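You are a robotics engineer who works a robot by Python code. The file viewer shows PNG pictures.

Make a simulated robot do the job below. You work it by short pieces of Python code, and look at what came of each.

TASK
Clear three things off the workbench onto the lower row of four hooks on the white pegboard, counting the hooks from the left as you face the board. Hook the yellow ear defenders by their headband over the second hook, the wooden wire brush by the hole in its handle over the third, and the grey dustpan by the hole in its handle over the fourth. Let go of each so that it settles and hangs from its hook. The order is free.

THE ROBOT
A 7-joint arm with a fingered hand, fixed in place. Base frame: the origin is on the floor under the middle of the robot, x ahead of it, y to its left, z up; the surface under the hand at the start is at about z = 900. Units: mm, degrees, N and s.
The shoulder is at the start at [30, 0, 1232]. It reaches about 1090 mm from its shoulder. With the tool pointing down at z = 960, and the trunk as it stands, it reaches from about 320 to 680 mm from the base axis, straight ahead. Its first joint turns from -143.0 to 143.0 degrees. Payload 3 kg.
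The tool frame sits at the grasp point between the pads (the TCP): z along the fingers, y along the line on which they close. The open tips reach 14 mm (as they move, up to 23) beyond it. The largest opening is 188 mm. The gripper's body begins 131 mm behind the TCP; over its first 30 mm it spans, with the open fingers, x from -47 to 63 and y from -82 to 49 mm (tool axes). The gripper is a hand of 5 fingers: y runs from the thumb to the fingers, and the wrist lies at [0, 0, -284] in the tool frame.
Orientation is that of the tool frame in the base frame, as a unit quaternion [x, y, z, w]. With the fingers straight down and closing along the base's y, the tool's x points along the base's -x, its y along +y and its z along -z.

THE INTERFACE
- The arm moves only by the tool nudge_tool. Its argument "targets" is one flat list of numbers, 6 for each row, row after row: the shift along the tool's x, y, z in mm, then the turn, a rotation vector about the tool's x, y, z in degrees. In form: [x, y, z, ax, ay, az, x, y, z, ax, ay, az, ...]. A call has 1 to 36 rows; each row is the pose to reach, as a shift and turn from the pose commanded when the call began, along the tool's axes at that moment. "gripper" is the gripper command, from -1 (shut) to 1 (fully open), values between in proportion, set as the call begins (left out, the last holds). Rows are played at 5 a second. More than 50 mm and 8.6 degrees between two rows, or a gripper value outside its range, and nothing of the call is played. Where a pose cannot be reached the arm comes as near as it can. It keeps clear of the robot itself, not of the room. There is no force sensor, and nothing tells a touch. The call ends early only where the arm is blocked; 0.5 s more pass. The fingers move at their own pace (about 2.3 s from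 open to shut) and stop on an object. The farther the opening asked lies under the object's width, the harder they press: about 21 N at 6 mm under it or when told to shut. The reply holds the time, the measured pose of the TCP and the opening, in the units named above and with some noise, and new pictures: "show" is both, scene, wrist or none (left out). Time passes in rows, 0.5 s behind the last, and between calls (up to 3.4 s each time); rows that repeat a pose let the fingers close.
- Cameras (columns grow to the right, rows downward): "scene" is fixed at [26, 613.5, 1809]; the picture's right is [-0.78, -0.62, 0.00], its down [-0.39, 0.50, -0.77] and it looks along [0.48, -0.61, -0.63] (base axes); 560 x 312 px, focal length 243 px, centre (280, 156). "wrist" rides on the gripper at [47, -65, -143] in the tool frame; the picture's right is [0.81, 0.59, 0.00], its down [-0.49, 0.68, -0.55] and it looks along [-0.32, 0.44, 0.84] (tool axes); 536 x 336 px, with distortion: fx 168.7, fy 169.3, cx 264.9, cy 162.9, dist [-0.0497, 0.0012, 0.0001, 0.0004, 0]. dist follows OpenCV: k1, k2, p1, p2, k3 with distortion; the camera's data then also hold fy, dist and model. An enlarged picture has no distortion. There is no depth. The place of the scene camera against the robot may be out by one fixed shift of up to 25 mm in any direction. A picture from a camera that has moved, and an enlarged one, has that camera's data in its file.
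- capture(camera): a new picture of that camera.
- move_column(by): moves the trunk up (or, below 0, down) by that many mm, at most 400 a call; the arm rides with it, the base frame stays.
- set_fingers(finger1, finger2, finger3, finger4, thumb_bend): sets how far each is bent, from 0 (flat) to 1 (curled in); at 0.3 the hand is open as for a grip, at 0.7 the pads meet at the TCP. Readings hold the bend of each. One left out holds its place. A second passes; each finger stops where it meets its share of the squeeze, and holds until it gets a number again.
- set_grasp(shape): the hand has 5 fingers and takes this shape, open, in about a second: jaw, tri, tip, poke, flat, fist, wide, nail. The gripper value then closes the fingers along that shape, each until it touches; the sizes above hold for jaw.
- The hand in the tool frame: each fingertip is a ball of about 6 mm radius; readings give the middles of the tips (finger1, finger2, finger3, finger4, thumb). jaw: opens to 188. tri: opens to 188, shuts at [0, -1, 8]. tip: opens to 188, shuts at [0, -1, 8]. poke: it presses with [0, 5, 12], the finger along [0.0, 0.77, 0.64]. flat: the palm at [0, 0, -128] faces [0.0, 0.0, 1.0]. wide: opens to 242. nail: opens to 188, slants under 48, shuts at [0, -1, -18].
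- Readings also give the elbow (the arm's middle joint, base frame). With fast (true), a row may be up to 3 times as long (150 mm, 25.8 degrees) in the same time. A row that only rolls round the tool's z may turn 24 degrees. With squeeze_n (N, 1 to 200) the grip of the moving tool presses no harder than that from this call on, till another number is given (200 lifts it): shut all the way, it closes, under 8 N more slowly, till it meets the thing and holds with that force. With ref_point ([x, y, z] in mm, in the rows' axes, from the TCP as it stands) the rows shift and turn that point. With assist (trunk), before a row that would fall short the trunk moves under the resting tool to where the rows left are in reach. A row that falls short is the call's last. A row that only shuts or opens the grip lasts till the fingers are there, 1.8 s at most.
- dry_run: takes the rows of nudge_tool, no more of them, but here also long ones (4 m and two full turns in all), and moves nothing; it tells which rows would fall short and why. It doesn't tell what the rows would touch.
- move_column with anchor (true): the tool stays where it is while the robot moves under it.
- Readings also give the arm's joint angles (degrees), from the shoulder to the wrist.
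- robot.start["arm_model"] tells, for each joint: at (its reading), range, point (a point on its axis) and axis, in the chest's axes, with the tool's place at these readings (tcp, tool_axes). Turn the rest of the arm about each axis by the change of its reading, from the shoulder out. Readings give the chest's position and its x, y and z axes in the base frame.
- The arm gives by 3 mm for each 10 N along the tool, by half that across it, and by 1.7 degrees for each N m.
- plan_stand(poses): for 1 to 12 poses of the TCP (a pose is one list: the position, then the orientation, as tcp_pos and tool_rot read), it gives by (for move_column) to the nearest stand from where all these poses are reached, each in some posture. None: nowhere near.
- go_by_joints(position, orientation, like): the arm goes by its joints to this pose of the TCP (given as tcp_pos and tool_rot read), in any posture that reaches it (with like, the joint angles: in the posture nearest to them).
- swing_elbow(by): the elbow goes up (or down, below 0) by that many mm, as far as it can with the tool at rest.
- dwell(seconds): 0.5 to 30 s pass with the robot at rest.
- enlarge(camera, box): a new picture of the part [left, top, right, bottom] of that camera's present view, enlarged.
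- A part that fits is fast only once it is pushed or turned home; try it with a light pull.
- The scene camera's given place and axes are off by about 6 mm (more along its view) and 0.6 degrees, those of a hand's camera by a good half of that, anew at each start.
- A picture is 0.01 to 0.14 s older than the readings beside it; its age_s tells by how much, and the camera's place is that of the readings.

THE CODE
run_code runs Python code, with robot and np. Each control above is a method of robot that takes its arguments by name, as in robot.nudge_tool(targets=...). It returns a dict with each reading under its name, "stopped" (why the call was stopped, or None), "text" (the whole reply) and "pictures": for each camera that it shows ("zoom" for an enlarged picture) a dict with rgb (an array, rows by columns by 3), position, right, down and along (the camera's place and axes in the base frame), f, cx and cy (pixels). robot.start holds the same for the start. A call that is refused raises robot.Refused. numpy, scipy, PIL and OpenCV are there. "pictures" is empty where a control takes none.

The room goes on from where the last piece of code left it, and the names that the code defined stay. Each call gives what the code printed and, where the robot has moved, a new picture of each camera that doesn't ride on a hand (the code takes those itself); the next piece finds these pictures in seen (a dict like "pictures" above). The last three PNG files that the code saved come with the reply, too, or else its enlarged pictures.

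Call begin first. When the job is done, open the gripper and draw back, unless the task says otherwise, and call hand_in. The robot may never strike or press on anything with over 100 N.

Request:
begin()

```text
The code runs in /workdir/runs/start0.
time: 0.0
tcp_pos: [349.2, -259.6, 1451.4]
tool_rot: [0.0, 1.0, 0.0, -0.001]
width: 187.8
shape: jaw
bend: [0.3, 0.3, 0.3, 0.3, 0.3]
fingertips: [[94.3, -30.7, 8.0], [59.3, 80.9, 8.2], [-59.6, 81.6, 7.7], [-94.5, -31.4, 7.8], [-0.4, -99.6, 8.2]]
joint angles: [35.2, 7.2, 1.8, 10.1, -3.8, 39.3, -128.4]
elbow: [190.8, -136.6, 1738.3]
trunk travel left (down, up): [-340.0, 150.0]
chest position: [0.2, -0.4, 1315.9]
chest axes: [[1.0, 0.0, 0.0], [0.0, 1.0, 0.0], [0.0, 0.0, 1.0]]
at 0 s; pictures: scene
```

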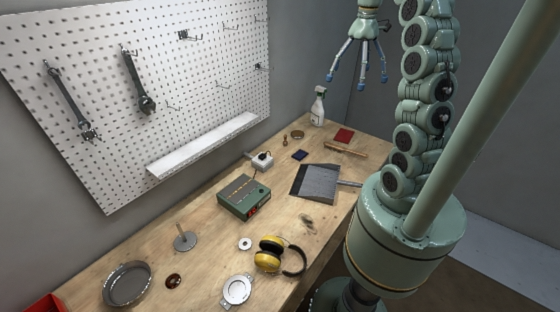

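```python
import json
print({k:v for k,v in robot.start.items() if k not in('pictures','text')})
print(robot.start['text'])
for k,v in robot.start['pictures'].items():
    print(k,{a:b for a,b in v.items() if a!='rgb'})
from PIL import Image
def sv(p,name,s=1):
    im=Image.fromarray(np.asarray(p['rgb']).astype(np.uint8))
    if s!=1: im=im.resize((int(im.width*s),int(im.height*s)),Image.LANCZOS)
    im.save(name)
r=robot.capture(camera='wrist'); sv(r['pictures']['wrist'],'w.png',2)
print({a:b for a,b in r['pictures']['wrist'].items() if a!='rgb'})
r=robot.enlarge(camera='scene',box=[140,0,290,130]); sv(r['pictures']['zoom'],'z1.png')
print({a:b for a,b in r['pictures']['zoom'].items() if a!='rgb'}, r['pictures']['zoom']['rgb'].shape)
r=robot.enlarge(camera='scene',box=[270,110,390,220]); sv(r['pictures']['zoom'],'z2.png')
```

```text
{'stopped': None, 'time': 0.0, 'tcp_pos': [349.2, -259.6, 1451.4], 'tool_rot': [0.0, 1.0, 0.0, -0.001], 'width': 187.8, 'shape': 'jaw', 'bend': [0.3, 0.3, 0.3, 0.3, 0.3], 'fingertips': [[94.3, -30.7, 8.0], [59.3, 80.9, 8.2], [-59.6, 81.6, 7.7], [-94.5, -31.4, 7.8], [-0.4, -99.6, 8.2]], 'joint angles': [35.2, 7.2, 1.8, 10.1, -3.8, 39.3, -128.4], 'elbow': [190.8, -136.6, 1738.3], 'trunk travel left (down, up)': [-340.0, 150.0], 'chest position': [0.2, -0.4, 1315.9], 'chest axes': [[1.0, 0.0, 0.0], [0.0, 1.0, 0.0], [0.0, 0.0, 1.0]], 'arm_model': {'at': [35.25, 7.18, 1.79, 10.09, -3.78, 39.34, -128.35], 'range': [[-141.0, 141.0], [-24.0, 37.0], [-36.0, 36.0], [-17.0, 37.0], [-164.0, 164.0], [-39.0, 39.0], [-172.0, 172.0]], 'point': [[30.0, 0.0, -85.0], [48.5, -13.0, 118.9], [83.7, -40.3, 231.6], [191.2, -133.8, 421.9], [233.2, -167.0, 450.3], [348.9, -258.6, 418.0], [348.9, -258.6, 358.0]], 'axis': [[0.0, 0.0, -1.0], [1.7314, 2.45, 0.0], [1.5194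, -1.0737, -0.734], [2.379, 3.2072, 0.2329], [0.6924, -0.5477, 0.4696], [1.8612, 2.3528, -0.0002], [-0.0001, 0.0, -1.0]], 'slides': [False, False, False, False, False, False, False], 'tcp': [348.9, -258.6, 134.2], 'tool_axes': [[-1.0, -0.0001, 0.0001], [-0.0001, 1.0, 0.0], [-0.0001, 0.0, -1.0]]}}
time: 0.0
tcp_pos: [349.2, -259.6, 1451.4]
tool_rot: [0.0, 1.0, 0.0, -0.001]
width: 187.8
shape: jaw
bend: [0.3, 0.3, 0.3, 0.3, 0.3]
fingertips: [[94.3, -30.7, 8.0], [59.3, 80.9, 8.2], [-59.6, 81.6, 7.7], [-94.5, -31.4, 7.8], [-0.4, -99.6, 8.2]]
joint angles: [35.2, 7.2, 1.8, 10.1, -3.8, 39.3, -128.4]
elbow: [190.8, -136.6, 1738.3]
trunk travel left (down, up): [-340.0, 150.0]
chest position: [0.2, -0.4, 1315.9]
chest axes: [[1.0, 0.0, 0.0], [0.0, 1.0, 0.0], [0.0, 0.0, 1.0]]
scene {'position': array([  26. ,  613.5, 1809. ]), 'right': array([-0.7834, -0.6215,  0.    ]), 'down': array([-0.3936,  0.4962, -0.7739]), 'along': array([ 0.481 , -0.6062, -0.6334]), 'f': 243.0, 'cx': 280.0, 'cy': 156.0, 'age_s': 0.114}
wrist {'position': array([ 300.9, -323.5, 1594. ]), 'right': array([-8.088e-01,  5.882e-01,  2.000e-04]), 'down': array([0.4932, 0.678 , 0.545 ]), 'along': array([ 0.3205,  0.4409, -0.8385]), 'f': 168.7, 'cx': 264.9, 'cy': 162.9, 'fy': 169.3, 'dist': array([-0.0497,  0.0012,  0.0001,  0.0004,  0.    ]), 'model': 'radial', 'age_s': 0.119}
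{'position': array([ 300.9, -323.5, 1594. ]), 'right': array([-8.088e-01,  5.882e-01,  2.000e-04]), 'down': array([0.4932, 0.678 , 0.545 ]), 'along': array([ 0.3205,  0.4409, -0.8385]), 'f': 168.7, 'cx': 264.9, 'cy': 162.9, 'fy': 169.3, 'dist': array([-0.0497,  0.0012,  0.0001,  0.0004,  0.    ]), 'model': 'radial', 'age_s': 0.119}
{'position': array([  26. ,  613.5, 1809. ]), 'right': array([-0.7834, -0.6215,  0.    ]), 'down': array([-0.3936,  0.4962, -0.7739]), 'along': array([ 0.481 , -0.6062, -0.6334]), 'f': 583.3, 'cx': 436.0, 'cy': 374.4, 'age_s': 0.114} (312, 560, 3)
at 0 s; pictures: w.png, z1.png, z2.png
```

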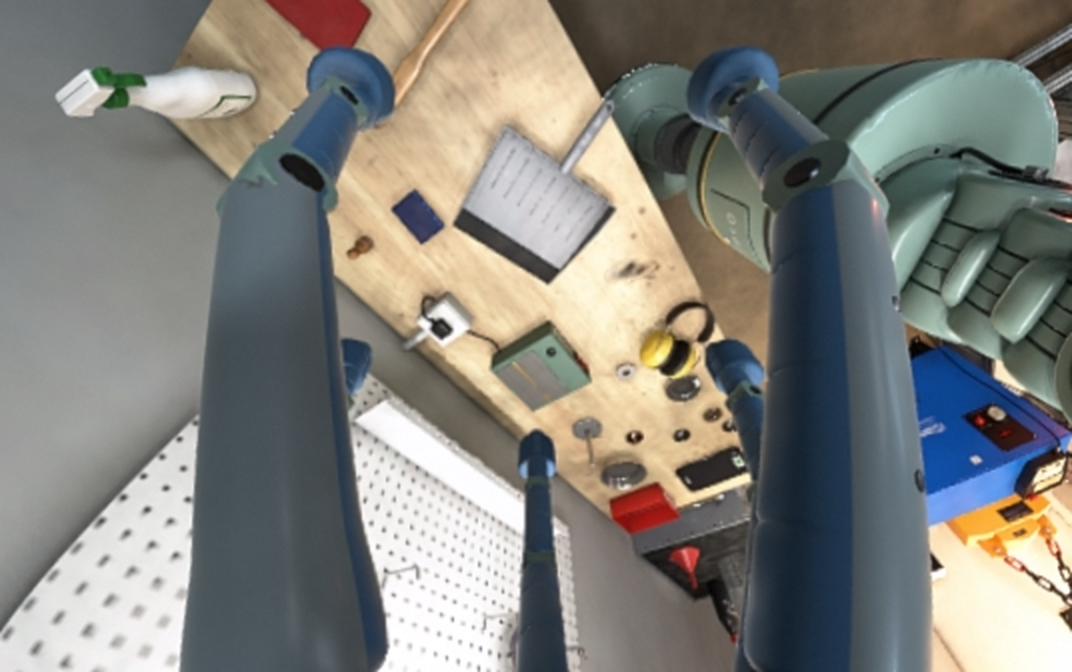

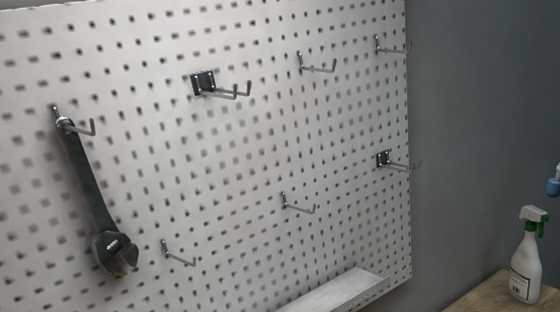

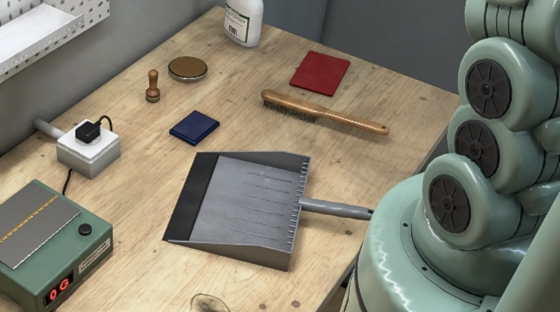

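```python
def zoom(cam,box,name,s=2):
    r=robot.enlarge(camera=cam,box=[float(b) for b in box]); p=r['pictures']['zoom']; sv(p,name,s); return p
zs={}
zs['a']=zoom('scene',[30,40,210,160],'z1.png')
zs['b']=zoom('scene',[150,70,250,126],'z2.png')
zs['c']=zoom('scene',[200,45,293,97],'z3.png')
for k,p in zs.items(): print(k,p['f'],p['cx'],p['cy'])
```

```text
a 631.9 696.0 301.6
b 1354.1 725.7 479.1
c 1458.3 481.0 666.0
at 0 s; pictures: z1.png, z2.png, z3.png
```

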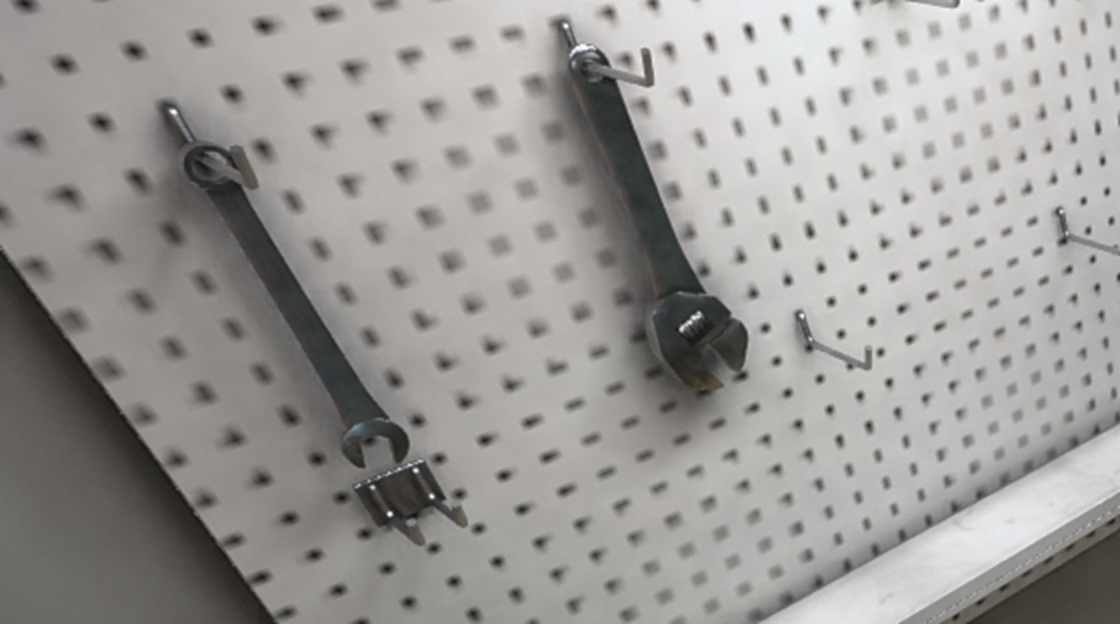

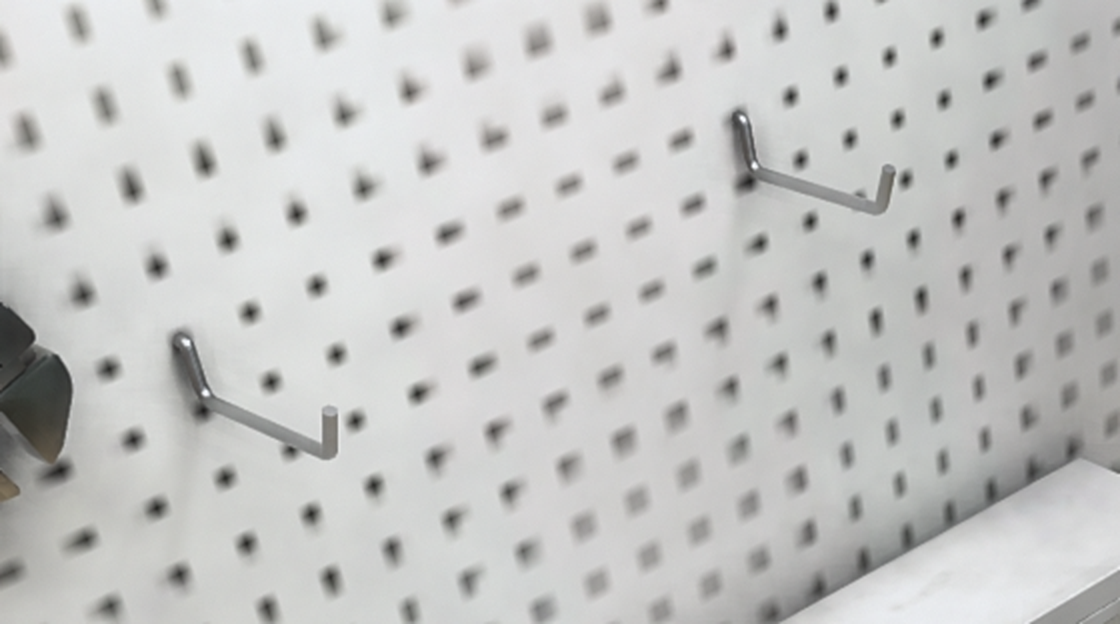

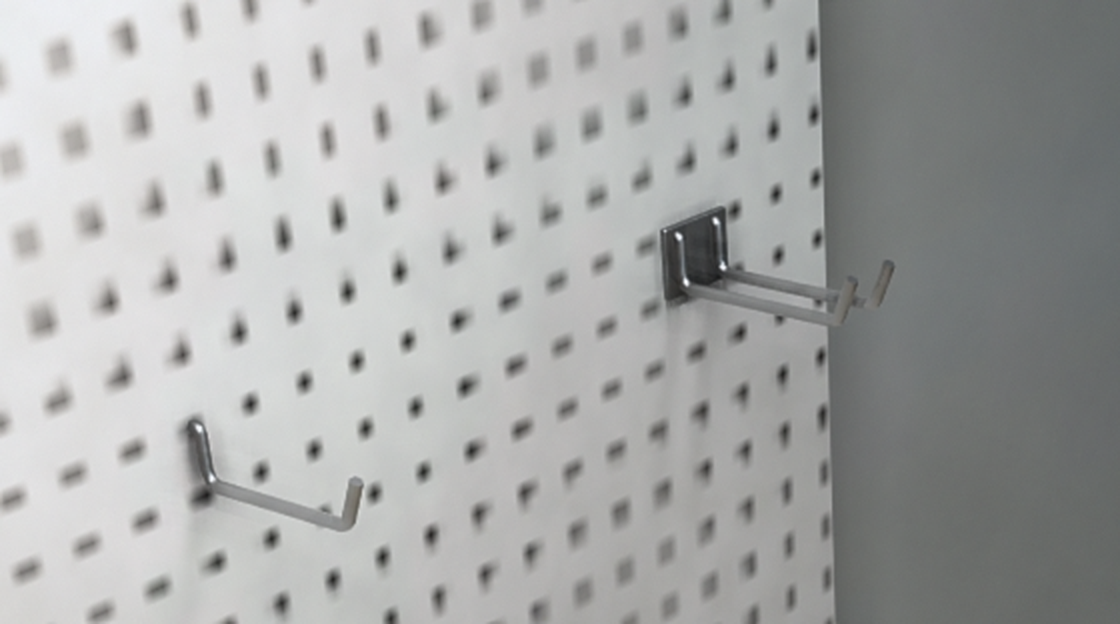

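```python
zs['d']=zoom('scene',[230,222,323,284],'z1.png')
zs['e']=zoom('scene',[280,155,373,210],'z2.png')
zs['f']=zoom('scene',[300,120,393,172],'z3.png')
for k,p in zs.items(): print(k,p['f'],p['cx'],p['cy'])
```

```text
a 631.9 696.0 301.6
b 1354.1 725.7 479.1
c 1458.3 481.0 666.0
d 1223.1 297.6 -332.1
e 1378.7 16.2 5.7
f 1458.3 -119.0 216.0
at 0 s; pictures: z1.png, z2.png, z3.png
```

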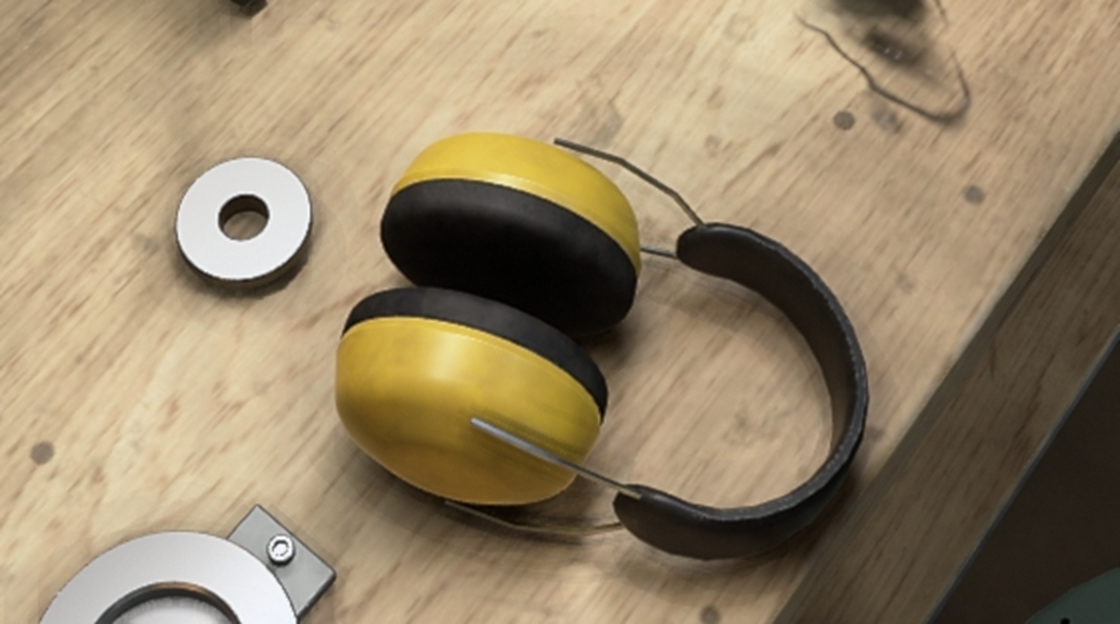

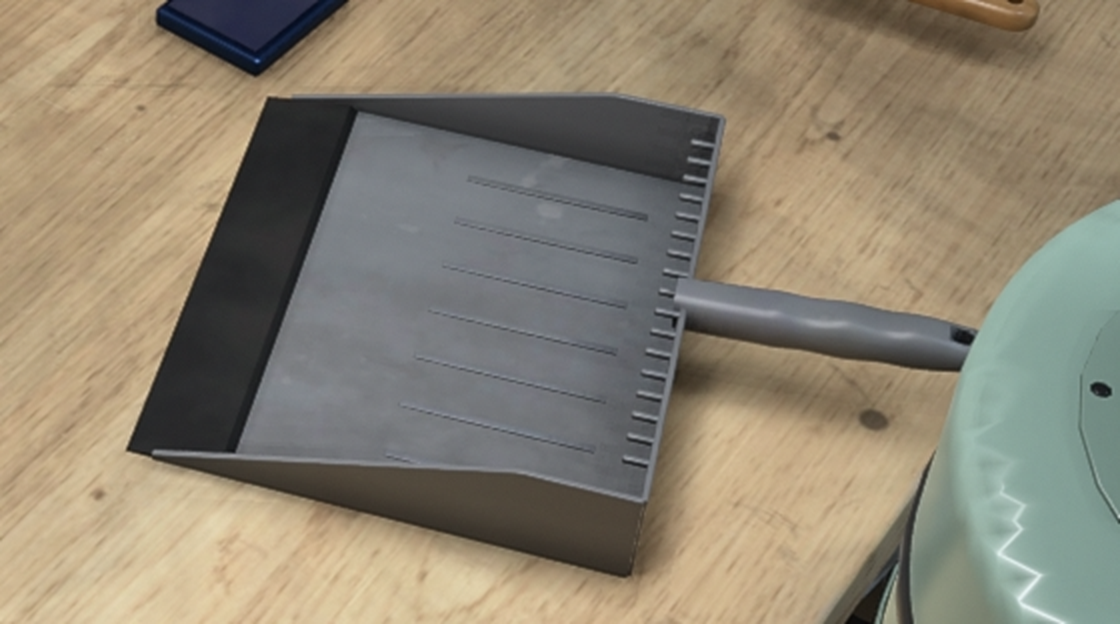

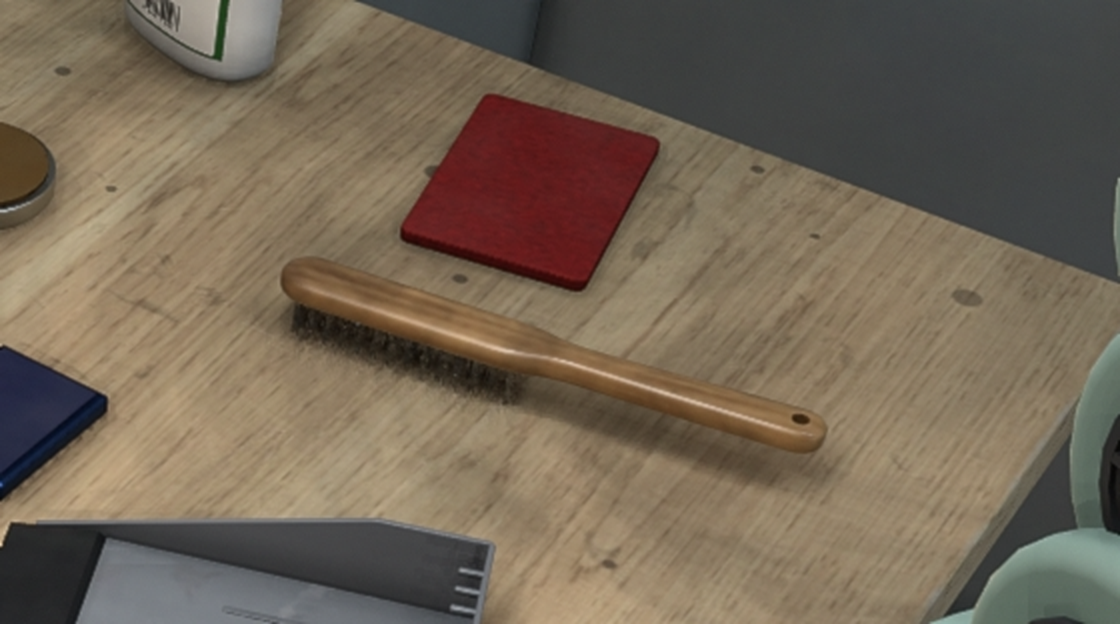

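```python
import cv2
from scipy.spatial.transform import Rotation as Rot
np.set_printoptions(precision=1,suppress=True,linewidth=160)
def ray(p,u,v):
    if p.get('dist') is not None and np.any(np.asarray(p['dist'])!=0):
        K=np.array([[p['f'],0,p['cx']],[0,p.get('fy',p['f']),p['cy']],[0,0,1.]])
        x,y=cv2.undistortPointsIter(np.array([[[u,v]]],float),K,np.asarray(p['dist'],float),None,None,(3,100,1e-9))[0,0]
    else:
        x=(u-p['cx'])/p['f']; y=(v-p['cy'])/(p.get('fy') or p['f'])
    d=x*np.asarray(p['right'])+y*np.asarray(p['down'])+np.asarray(p['along'])
    return np.asarray(p['position'],float),d/np.linalg.norm(d)
def hit(p,u,v,val,ax=2):
    o,d=ray(p,u,v); return o+d*(val-o[ax])/d[ax]
def proj(p,P):
    P=np.asarray(P,float)-p['position']
    z=P@p['along']; x=P@p['right']/z; y=P@p['down']/z
    if p.get('dist') is not None:
        k1,k2,p1,p2,k3=p['dist']; r2=x*x+y*y; s=1+k1*r2+k2*r2*r2+k3*r2**3
        x,y=x*s+2*p1*x*y+p2*(r2+2*x*x), y*s+p1*(r2+2*y*y)+2*p2*x*y
    return np.array([p['f']*x+p['cx'],(p.get('fy') or p['f'])*y+p['cy']]).T
def tri(obs):
    A=np.zeros((3,3));b=np.zeros(3);rs=[]
    for p,u,v in obs:
        o,d=ray(p,u,v); M=np.eye(3)-np.outer(d,d); A+=M;b+=M@o; rs.append((o,M))
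    X=np.linalg.solve(A,b)
    return X,np.array([np.linalg.norm(M@(X-o)) for o,M in rs])
S0=robot.start['pictures']['scene']; W0=robot.start['pictures']['wrist']
print('brush tip',hit(zs['f'],290/2,275/2,935),'hole',hit(zs['f'],800/2,419/2,935))
print('pan corners',[hit(zs['e'],u/2,v/2,900) for u,v in[(268,98),(128,450),(630,575)]],'hole',hit(zs['e'],962/2,335/2,960))
print('ear',[hit(zs['d'],u/2,v/2,940) for u,v in[(470,400),(510,230),(850,420),(690,245),(630,510)]])
print('bench edge',hit(zs['d'],1120/2,140/2,900),hit(zs['d'],780/2,620/2,900),hit(zs['f'],1120/2,285/2,900),hit(zs['f'],360/2,0,900))
print('back edge',hit(S0,310,113,900),hit(S0,55,293,900))
for X in (800,850,900,950):
    print(X,[hit(zs['b'],u/2,v/2,X,0) for u,v in[(205,398),(755,170)]],hit(zs['c'],687/2,288/2,X,0),hit(zs['a'],390/2,515/2,X,0))
print(tri([(zs['e'],268/2,98/2),(W0,455/2,222/2)]),tri([(zs['e'],128/2,450/2),(W0,549/2,283/2)]))
print(tri([(zs['b'],755/2,170/2),(W0,384/2,577/2)]))
```

```text
brush tip [ 558.3 -487.5  935. ] hole [ 309.  -537.5  935. ]
pan corners [array([ 581.2, -276.2,  900. ]), array([496.1, -46. , 900. ]), array([ 291. , -120.8,  900. ])] hole [ 226.1 -274.5  960. ]
ear [array([339.4, 292.3, 940. ]), array([371.6, 231.1, 940. ]), array([226.2, 212.1, 940. ]), array([313.2, 192.8, 940. ]), array([268.9, 287.6, 940. ])]
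bench edge [213.9  23.3 900. ] [214.1 270.2 900. ] [ 234.1 -794.3  900. ] [ 689.5 -800.8  900. ]
back edge [ 857.1 -797.7  900. ] [862.6 825.1 900. ]
800 [array([ 800. ,  258.9, 1412.1]), array([ 800. ,   39.8, 1412.6])] [ 800.  -193.3 1412.5] [ 800.  512. 1412.]
850 [array([ 850. ,  236. , 1386.4]), array([ 850. ,    2.7, 1387. ])] [ 850.  -245.4 1386.9] [ 850.   505.5 1386.4]
900 [array([ 900. ,  213.1, 1360.8]), array([ 900. ,  -34.4, 1361.4])] [ 900.  -297.5 1361.3] [ 900.   498.9 1360.7]
950 [array([ 950. ,  190.2, 1335.2]), array([ 950. ,  -71.4, 1335.8])] [ 950.  -349.6 1335.7] [ 950.   492.4 1335.1]
(array([ 549.9, -252.7,  922.3]), array([15.8, 15.8])) (array([471.1, -30.6, 921.1]), array([13., 13.]))
(array([ 825.8,   19.5, 1393.6]), array([5.2, 5.2]))
at 0 s; pictures: none, as the robot has not moved
```

```python
rs=[robot.capture(camera='wrist') for i in range(6)]
print(rs[0].keys()); print(rs[0]['text'])
for r in rs: print(r.get('tcp_pos'),r.get('tool_rot'),r['pictures']['wrist']['position'],np.round(r['pictures']['wrist']['along']*1000))
AM=robot.start['arm_model']
def fk(q,chest=np.array([0.2,-0.4,1315.9])):
    R=np.eye(3);t=np.zeros(3);pts=[]
    for i in range(7):
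        a=np.array(AM['axis'][i]);p=np.array(AM['point'][i])
        pts.append(R@p+t+chest)
        Ri=Rot.from_rotvec(a*np.radians(q[i]-AM['at'][i])).as_matrix()
        ti=p-Ri@p
        t=R@ti+t;R=R@Ri
    return R@np.array(AM['tcp'])+t+chest, R@np.array(AM['tool_axes']).T, np.array(pts)
print(fk(AM['at'])); print(fk([0,0,0,0,0,0,0]))
def Rtool(z,y):
    z=np.array(z,float);z/=np.linalg.norm(z);y=np.array(y,float);y-=z*(y@z);y/=np.linalg.norm(y)
    return np.column_stack([np.cross(y,z),y,z])
CMD={'p':np.array([349.1,-259.3,1450.8]),'R':Rot.from_quat([0,1,0,0]).as_matrix()}
def rows_for(poses):
    out=[]
    for p,R in poses:
        out+=list(CMD['R'].T@(np.asarray(p)-CMD['p']))+list(Rot.from_matrix(CMD['R'].T@R).as_rotvec(degrees=True))
    return [float(x) for x in out]
print(robot.dry_run(targets=rows_for([([600,0,1400],Rtool([1,0,0],[0,1,0]))]))['text'])
```

```text
dict_keys(['stopped', 'text', 'taken', 'pictures'])
taken
None None [ 300.9 -323.5 1594. ] [ 320.  441. -838.]
None None [ 300.9 -323.5 1594. ] [ 320.  441. -838.]
None None [ 300.9 -323.5 1594. ] [ 320.  441. -838.]
None None [ 300.9 -323.5 1594. ] [ 320.  441. -838.]
None None [ 300.9 -323.5 1594. ] [ 320.  441. -838.]
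None None [ 300.9 -323.5 1594. ] [ 320.  441. -838.]
(array([ 349.1, -259. , 1450.1]), array([[-1., -0., -0.],
       [-0.,  1.,  0.],
       [ 0.,  0., -1.]]), array([[  30.2,   -0.4, 1230.9],
       [  48.7,  -13.4, 1434.8],
       [  83.9,  -40.7, 1547.5],
       [ 191.4, -134.2, 1737.8],
       [ 233.4, -167.4, 1766.2],
       [ 349.1, -259. , 1733.9],
       [ 349.1, -259. , 1673.9]]))
(array([ 212.7,   -2.4, 2245. ]), array([[ 0., -1., -0.],
       [ 1.,  0., -0.],
       [ 0., -0.,  1.]]), array([[  30.2,   -0.4, 1230.9],
       [  52.8,   -0.3, 1434.8],
       [  52.8,   -2.3, 1556. ],
       [ 114.8,   -2.3, 1785.5],
       [ 114.9,   -2.3, 1846.1],
       [ 212.7,   -2.4, 1961.2],
       [ 212.7,   -2.4, 2021.2]]))
would fall short: row 1 (row 1: joint 4 at its end (1 is at the shoulder); short by 115.0 mm and 29.0 degrees; the last pose is in reach with the trunk moved by -200.0 mm; with assist the robot looks for a place from which the rows are in reach)
fingertips at the last pose, as now bent (base frame): [[608.0, -30.0, 1305.0], [608.0, 82.0, 1341.0], [608.0, 82.0, 1459.0], [608.0, -30.0, 1495.0], [608.0, -99.0, 1400.0]]
at 0 s; pictures: scene
```

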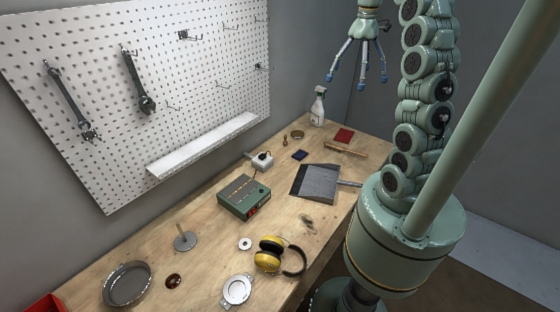

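```python
from scipy.optimize import least_squares
LO=np.array([r[0] for r in AM['range']]);HI=np.array([r[1] for r in AM['range']])
def ik(p,R,q0,cz=1315.9,w=0.002):
    ch=np.array([0.2,-0.4,cz]);q0=np.clip(q0,LO+1e-3,HI-1e-3)
    def f(q):
        t,Rr,_=fk(q,ch)
        return np.r_[t-p,Rot.from_matrix(Rr@R.T).as_rotvec()*300,w*(q-q0)*np.array([1,3,2,4,1,3,.3])]
    s=least_squares(f,q0,bounds=(LO,HI),max_nfev=60)
    return s.x,np.linalg.norm(s.fun[:6])
def Rp(pitch,yaw=0,roll=0):
    # pitch 0: tool down, 90: tool along +x ; roll about tool z ; yaw about base z
    R0=np.diag([-1.,1,-1])
    return Rot.from_euler('z',yaw,degrees=True).as_matrix()@Rot.from_euler('y',-pitch,degrees=True).as_matrix()@R0@Rot.from_euler('z',roll,degrees=True).as_matrix()
print(Rp(90))
q0=np.array(AM['at'])
for cz in (1316,1216,1116,1016):
  print('cz',cz)
  for p,pi in [([740,17,1300],90),([720,17,1320],60),([690,17,1370],30),([680,17,1400],10),([740,-220,1330],90),([690,-220,1400],10),([700,245,1400],90),([400,-500,930],0),([290,-220,960],0),([260,230,940],0)]:
    q,e=ik(np.array(p,float),Rp(pi),np.array([0,10,0,10,0,20,-90.]),cz)
    print(p,pi,q,round(e,1))
```

```text
[[-0.  0.  1.]
 [ 0.  1.  0.]
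 [-1.  0. -0.]]
cz 1316
[740, 17, 1300] 90 [  0.7  23.5  -2.2  16.3   4.8 -15.2 -91.9] 0.0
[720, 17, 1320] 60 [  6.4  15.8  -8.   16.3   6.1   2.3 -84.1] 0.0
[690, 17, 1370] 30 [ -1.8  15.3  -0.4   5.   -0.7  28.  -87.7] 0.0
[680, 17, 1400] 10 [ -2.5  17.4   0.3  -1.7  -0.8  39.  -88.6] 53.9
[740, -220, 1330] 90 [ 10.6  23.5   7.4  12.9 -42.  -12.8 -60.2] 0.0
[690, -220, 1400] 10 [  18.9   18.8    0.8   -3.6    3.1   39.  -108.2] 84.2
[700, 245, 1400] 90 [  -7.    18.9  -14.7   15.8   56.   -12.8 -121. ] 0.0
[400, -500, 930] 0 [  52.7   33.9    0.4   -4.8    0.2   30.  -143.4] 61.6
[290, -220, 960] 0 [  24.    26.    12.7   20.3  -14.9    6.8 -125. ] 0.0
[260, 230, 940] 0 [-24.9  27.1 -16.6  19.9  15.5   6.1 -46.9] 0.0
cz 1216
[740, 17, 1300] 90 [  0.4  18.4  -2.1  18.    5.  -12.4 -91.6] 0.0
[720, 17, 1320] 60 [  0.4  12.2  -2.9  15.   -0.8   7.8 -83.6] 0.0
[690, 17, 1370] 30 [ -2.6  16.7   0.1  -4.6  -1.5  39.  -88.7] 9.0
[680, 17, 1400] 10 [ -2.6  14.    0.3  -0.5  -1.   39.  -88.6] 90.5
[740, -220, 1330] 90 [ 10.9  18.8   6.9  14.6 -47.2 -10.4 -55.6] 0.0
[690, -220, 1400] 10 [  19.    15.6    0.7   -2.3    3.1   39.  -107.8] 117.5
[700, 245, 1400] 90 [  10.2   12.2  -26.1   14.6   88.2   -6.9 -135.3] 0.0
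[400, -500, 930] 0 [  52.7   30.7    0.4   -4.8    0.    34.  -143.5] 39.7
[290, -220, 960] 0 [  31.    20.6    6.5   23.8  -15.5    7.8 -118.2] 0.0
[260, 230, 940] 0 [-36.   21.9  -6.2  24.3  17.5   5.7 -59.4] 0.0
cz 1116
[740, 17, 1300] 90 [  0.7  13.8  -2.1  17.7   5.7  -7.4 -92.1] 0.0
[720, 17, 1320] 60 [ -1.    9.8  -1.4  11.3  -1.1  15.1 -85.9] 0.0
[690, 17, 1370] 30 [ -2.7  13.5   0.1  -3.6  -1.6  39.  -88.8] 49.7
[680, 17, 1400] 10 [ -2.7  11.3   0.3  -0.1  -1.2  39.  -88.6] 135.1
[740, -220, 1330] 90 [ -17.2   13.4   36.     3.3   37.1   17.4 -172. ] 17.3
[690, -220, 1400] 10 [  19.1   12.9    0.7   -1.8    3.2   39.  -107.4] 159.1
[700, 245, 1400] 90 [ -1.4  10.2 -30.5  10.8 -44.2  13.7   4.1] 0.0
[400, -500, 930] 0 [  52.7   27.4    0.4   -4.8   -0.1   37.7 -143.5] 30.6
[290, -220, 960] 0 [  32.8   14.6    5.5   24.7  -13.    12.6 -120.1] 0.0
[260, 230, 940] 0 [-35.9  15.6  -6.8  25.8  18.5  10.2 -60.1] 0.0
cz 1016
[740, 17, 1300] 90 [  3.2  10.2  -3.5  15.4   9.1  -0.7 -93.1] 0.0
[720, 17, 1320] 60 [ -1.7   9.9  -0.7   3.9  -1.5  24.8 -87.4] 0.0
[690, 17, 1370] 30 [ -2.7  11.1   0.1  -3.4  -1.7  39.  -88.9] 97.9
[680, 17, 1400] 10 [ -2.8   9.2   0.2  -0.2  -1.4  39.  -88.7] 185.6
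[740, -220, 1330] 90 [   1.6   12.    23.9    8.3   43.6   13.7 -168. ] 0.0
[690, -220, 1400] 10 [  19.    10.7    0.7   -1.9    3.3   39.  -106.9] 207.1
[700, 245, 1400] 90 [ -9.1  10.1 -19.8   6.3 -33.8  17.3 -29.7] 0.0
[400, -500, 930] 0 [  52.7   23.2    0.3   -2.8   -0.3   39.  -143.5] 35.0
[290, -220, 960] 0 [  32.5    8.9    5.6   23.3  -11.7   20.  -121.8] 0.0
[260, 230, 940] 0 [-37.2   9.5  -6.3  24.8  14.   17.5 -55.3] 0.0
at 0 s; pictures: none, as the robot has not moved
```

```python
from scipy.spatial.transform import Slerp
LAST={}
def rd(r):
    LAST.update({k:v for k,v in r.items() if k not in('pictures',)})
    return r
def meas():
    return np.array(LAST['tcp_pos']),Rot.from_quat(LAST['tool_rot']).as_matrix()
def status():
    p,R=meas()
    print('t',LAST['time'],'p',p,'err',p-CMD['p'],'rerr',np.round(Rot.from_matrix(R@CMD['R'].T).as_rotvec(degrees=True),2).tolist(),'w',LAST['width'],'q',LAST['joint angles'],'cz',LAST['chest position'][2],'stop',LAST['stopped'])
def interp(p0,R0,p1,R1,mm=40,dg=7):
    p0=np.asarray(p0,float);p1=np.asarray(p1,float)
    rv=Rot.from_matrix(R0.T@R1).as_rotvec()
    n=int(max(1,np.ceil(np.linalg.norm(p1-p0)/mm),np.ceil(np.degrees(np.linalg.norm(rv))/dg)))
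    return [(p0+(p1-p0)*k/n,R0@Rot.from_rotvec(rv*k/n).as_matrix()) for k in range(1,n+1)]
def path(wps,mm=40,dg=7):
    out=[];p,R=CMD['p'],CMD['R']
    for p1,R1 in wps:
        if R1 is None:R1=R
        out+=interp(p,R,p1,R1,mm,dg);p,R=np.asarray(p1,float),R1
    return out
def dry(poses,pr=True):
    if len(poses)>36:
        idx=np.unique(np.linspace(0,len(poses)-1,36).round().astype(int));poses=[poses[i] for i in idx]
    t=robot.dry_run(targets=rows_for(poses))['text']
    if pr:print(t.split('\n')[0])
    return t
def play(poses,check=True,**kw):
    if check:
        t=dry(poses,False)
        if 'would fall short' in t:
            print('NOT PLAYED:',t.split('\n')[0]);return False
    for i in range(0,len(poses),36):
        ch=poses[i:i+36]
        r=rd(robot.nudge_tool(targets=rows_for(ch),**kw))
        CMD['p'],CMD['R']=np.array(ch[-1][0],float),ch[-1][1]
        if r['stopped'] or 'short' in r['text']:
            print('STOP',r['text']);status();CMD['p'],CMD['R']=meas();return False
    status();return True
def go(p,R=None,mm=40,dg=7,**kw):
    return play(path([(p,R)],mm,dg),**kw)
def wpic(name=None,s=2):
    p=robot.capture(camera='wrist')['pictures']['wrist']
    if name:sv(p,name,s)
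    return p
print(dry(path([([520,-100,1420],Rp(55))])))
go([520,-100,1420],Rp(55))
print(LAST['text'])
W1=wpic('w.png')
```

```text
every row is in reach
every row is in reach
fingertips at the last pose, as now bent (base frame): [[472.0, -130.0, 1338.0], [492.0, -18.0, 1367.0], [560.0, -18.0, 1464.0], [581.0, -130.0, 1493.0], [526.0, -199.0, 1415.0]]
t 2.0 p [ 520.7 -100.1 1419.6] err [ 0.7 -0.1 -0.4] rerr [-0.26, 0.23, -0.0] w 187.8 q [22.3, -4.3, 11.1, 33.3, 4.3, 3.0, -121.8] cz 1315.9 stop None
time: 2.0
tcp_pos: [520.7, -100.1, 1419.6]
tool_rot: [-0.001, 0.888, -0.002, 0.46]
width: 187.8
shape: jaw
bend: [0.3, 0.3, 0.3, 0.3, 0.3]
fingertips: [[94.3, -30.7, 8.0], [59.3, 80.9, 8.2], [-59.6, 81.6, 7.7], [-94.5, -31.4, 7.8], [-0.4, -99.6, 8.2]]
joint angles: [22.3, -4.3, 11.1, 33.3, 4.3, 3.0, -121.8]
elbow: [81.2, -85.3, 1698.3]
joints allow a turn about the tool's z of: [140.0, -120.0]
trunk travel left (down, up): [-340.0, 150.0]
chest position: [0.1, -0.2, 1315.9]
chest axes: [[1.0, 0.0, 0.0001], [0.0, 1.0, -0.0002], [-0.0001, 0.0002, 1.0]]
at 2 s; pictures: scene, w.png
```

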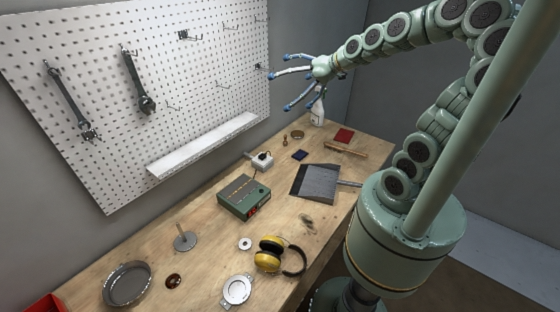

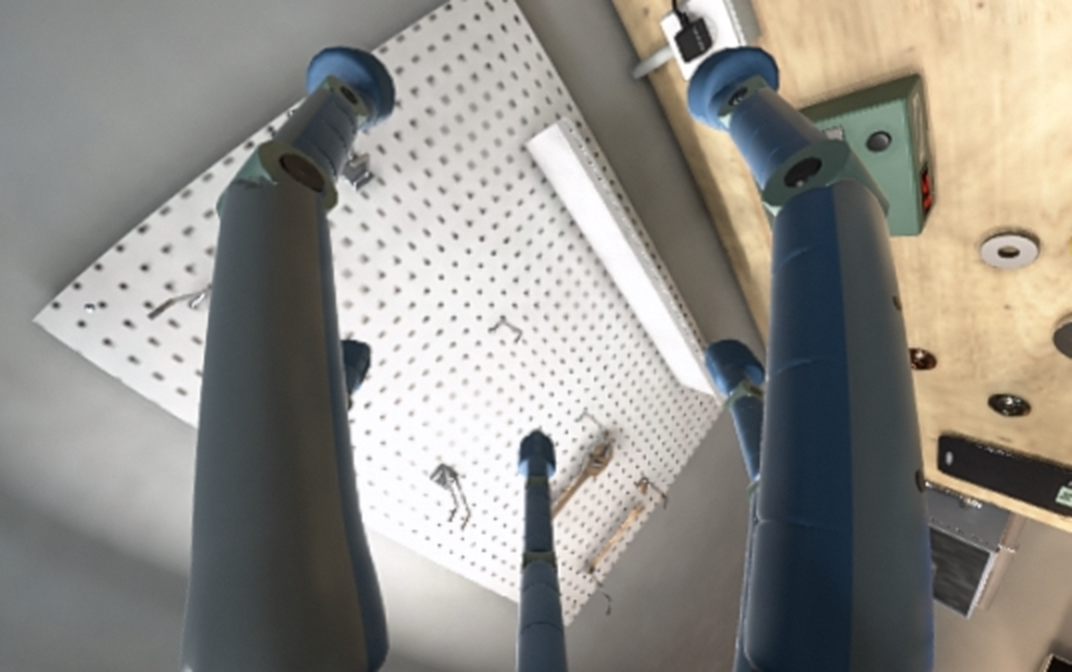

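```python
from PIL import ImageDraw
V={}
def look(cam,P,name,half=60,up=(0,0,1),size=(900,640),base=None,marks=None,save=True):
    """enlarge round 3D point P (half width in mm), re-project to an upright virtual camera"""
    b=base or robot.capture(camera=cam)['pictures'][cam]
    P=np.asarray(P,float);o=np.asarray(b['position']);a=P-o;D=np.linalg.norm(a);a/=D
    dn=-np.array(up,float);dn-=a*(dn@a);dn/=np.linalg.norm(dn);rt=np.cross(dn,a)
    W,H=size;f=W/2*D/half
    cs=np.array([P+rt*sx*half+dn*sy*half*H/W for sx in(-1,1) for sy in(-1,1)])
    uv=proj(b,cs);h,w=b['rgb'].shape[:2]
    l,t=np.maximum(uv.min(0)-1,0);r_,bt=np.minimum(uv.max(0)+1,[w,h])
    z=robot.enlarge(camera=cam,box=[int(l),int(t),int(np.ceil(r_)),int(np.ceil(bt))])['pictures']['zoom']
    Kz=np.array([[z['f'],0,z['cx']],[0,z.get('fy') or z['f'],z['cy']],[0,0,1]]);Rz=np.array([z['right'],z['down'],z['along']])
    Kv=np.array([[f,0,W/2],[0,f,H/2],[0,0,1]]);Rv=np.array([rt,dn,a])
    Hm=Kz@Rz@Rv.T@np.linalg.inv(Kv)
    Hm=np.array([[1,0,-PIXOFF],[0,1,-PIXOFF],[0,0,1]])@Hm
    im=cv2.warpPerspective(np.asarray(z['rgb']).astype(np.uint8),Hm,(W,H),flags=cv2.INTER_CUBIC|cv2.WARP_INVERSE_MAP)
    v=dict(rgb=im,position=np.array(z['position']),right=rt,down=dn,along=a,f=f,cx=W/2,cy=H/2,cam=cam,zoom=z,pose=(CMD['p'].copy(),CMD['R'].copy()),mpose=meas(),base=b)
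    V[name]=v
    if save:show(name,marks)
    return v
PIXOFF=0.5
def show(name,marks=None,lines=None,gamma=1):
    v=V[name];a=v['rgb']
    if gamma!=1:a=(255*(a/255.)**gamma).astype(np.uint8)
    im=Image.fromarray(a);d=ImageDraw.Draw(im)
    for x in range(0,im.width,100):d.line([x,0,x,6],fill=(255,0,0));d.text((x+2,6),str(x),fill=(255,0,0))
    for y in range(100,im.height,100):d.line([0,y,6,y],fill=(255,0,0));d.text((8,y-5),str(y),fill=(255,0,0))
    d.text((im.width-80,im.height-14),name,fill=(255,0,0))
    if marks is not None:
        for u,w in proj(v,np.atleast_2d(marks)):d.line([u-5,w,u+5,w],fill=(0,255,0));d.line([u,w-5,u,w+5],fill=(0,255,0))
    if lines is not None:
        for L in lines:d.line([tuple(x) for x in proj(v,np.array(L))],fill=(255,0,255))
    im.save(name+'.png')
v=look('wrist',[790,20,1400],'h3a',70); print(v['zoom']['rgb'].shape,v['zoom']['f'],v['zoom'].get('fy'))
look('wrist',[790,245,1400],'h2a',90);
```

```text
(332, 536, 3) 845.6 None
at 2 s; pictures: h3a.png, h2a.png
```

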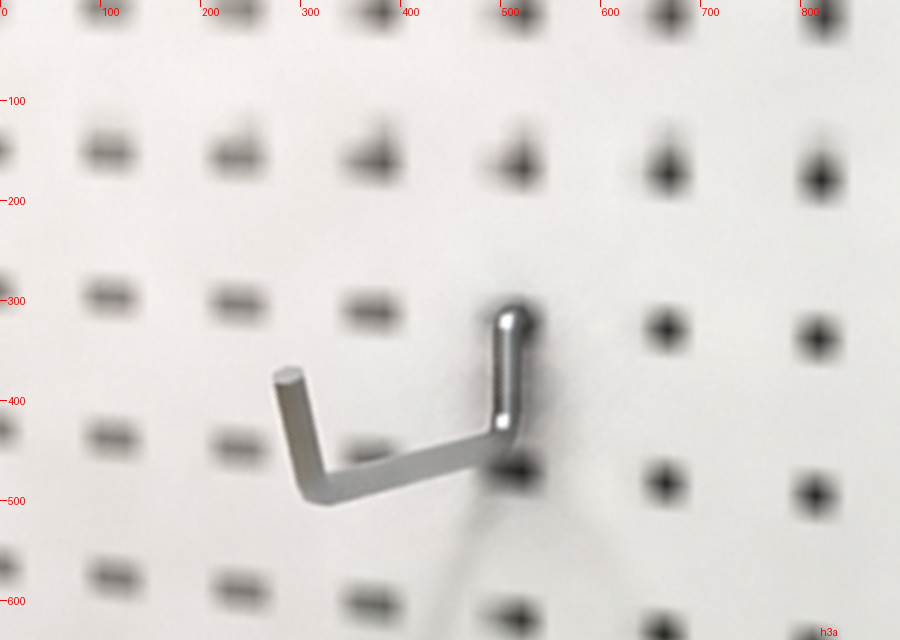

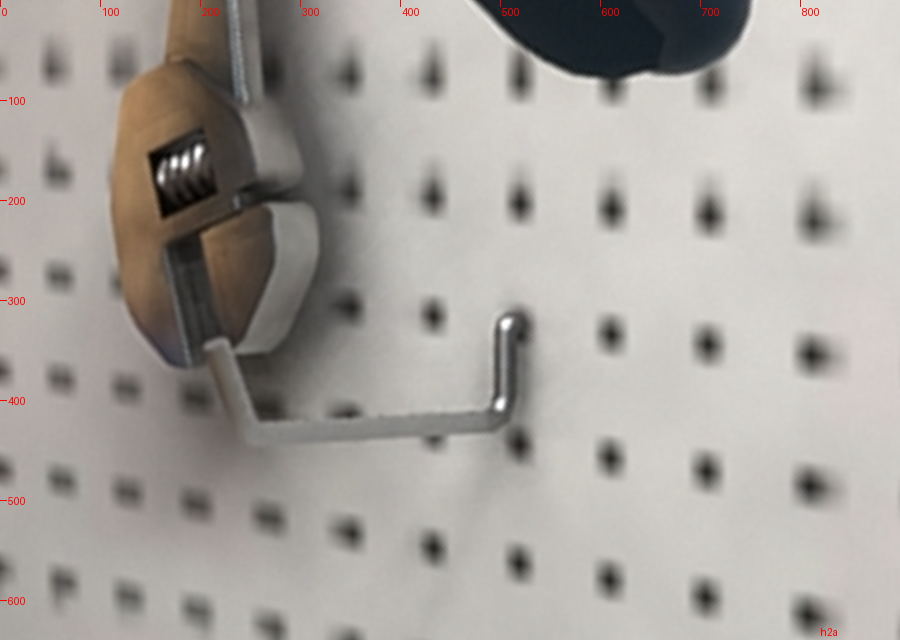

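```python
CAMP=np.array([47,-65,-143.])
R=Rp(58);p=np.array([560,-370,1490])-R@CAMP;print(p)
go(p,R)
b=wpic('w.png')
look('wrist',[790,-225,1400],'h4b',80,base=b);look('wrist',[790,20,1400],'h3b',70,base=b);
```

```text
[ 706.2 -305.  1454.1]
t 4.7 p [ 703.8 -302.2 1456.3] err [-2.4  2.8  2.2] rerr [-0.16, 0.1, 0.04] w 187.8 q [6.0, 11.0, 21.3, 11.4, 5.8, 15.8, -140.1] cz 1316.1 stop None
at 5 s; pictures: scene, w.png, h4b.png, h3b.png
```

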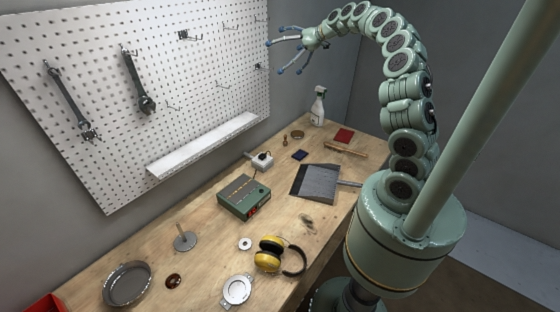

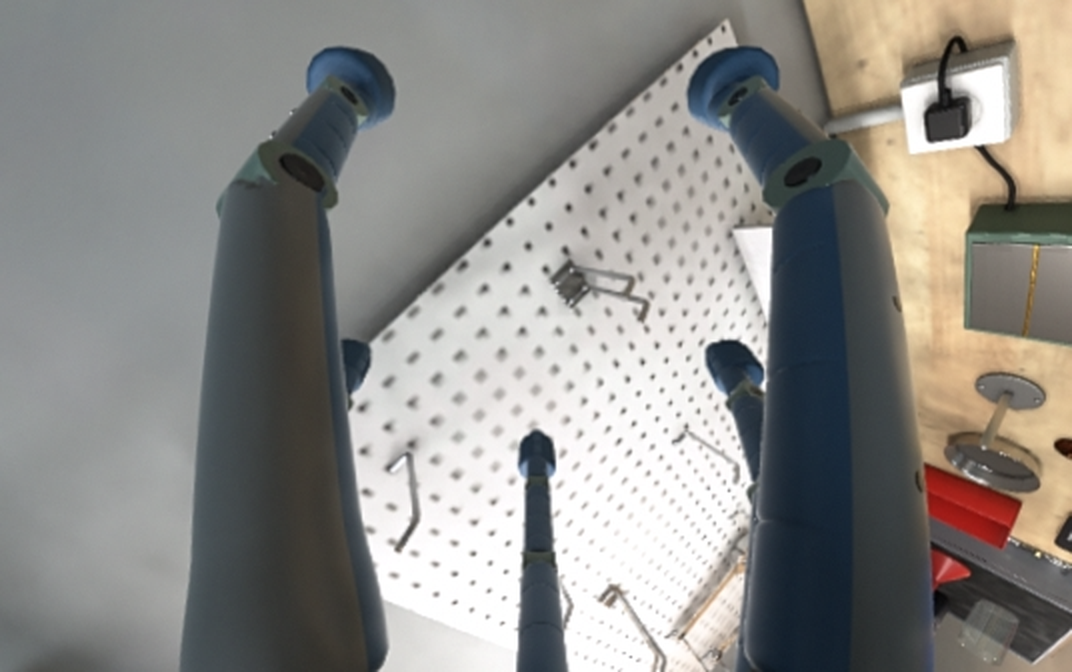

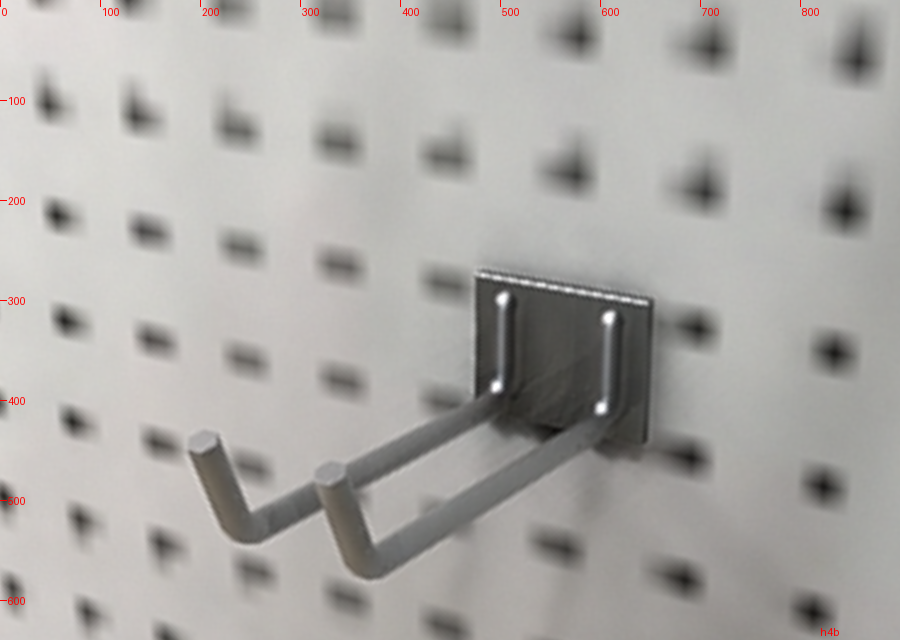

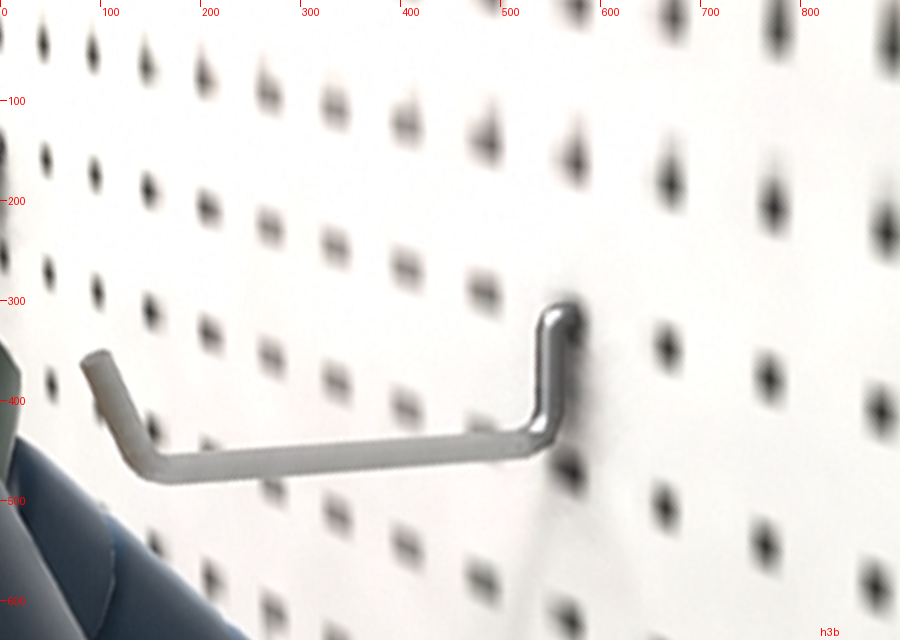

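```python
def rest(s=0.5):
    rd(robot.dwell(seconds=s));status()
print(V['h4b']['position'],V['h3b']['position'])
rest(1.0);rest(0.5);rest(0.5)
b=wpic();print(b['position'])
look('wrist',[790,-235,1400],'h4b',70,base=b);look('wrist',[785,20,1400],'h3b',70,base=b);
```

```text
[ 556.8 -366.  1490.7] [ 556.8 -366.  1490.7]
t 5.7 p [ 703.8 -302.1 1456.3] err [-2.4  2.9  2.2] rerr [-0.16, 0.1, 0.04] w 187.8 q [6.0, 11.0, 21.3, 11.4, 5.9, 15.8, -140.1] cz 1316.1 stop None
t 6.2 p [ 703.8 -302.1 1456.3] err [-2.4  2.9  2.2] rerr [-0.16, 0.1, 0.04] w 187.8 q [6.0, 11.0, 21.3, 11.4, 5.9, 15.8, -140.1] cz 1316.1 stop None
t 6.7 p [ 703.8 -302.1 1456.3] err [-2.4  2.9  2.2] rerr [-0.16, 0.1, 0.04] w 187.8 q [6.0, 11.0, 21.3, 11.4, 5.9, 15.8, -140.1] cz 1316.1 stop None
[ 556.8 -365.9 1490.7]
at 7 s; pictures: scene, h4b.png, h3b.png
```

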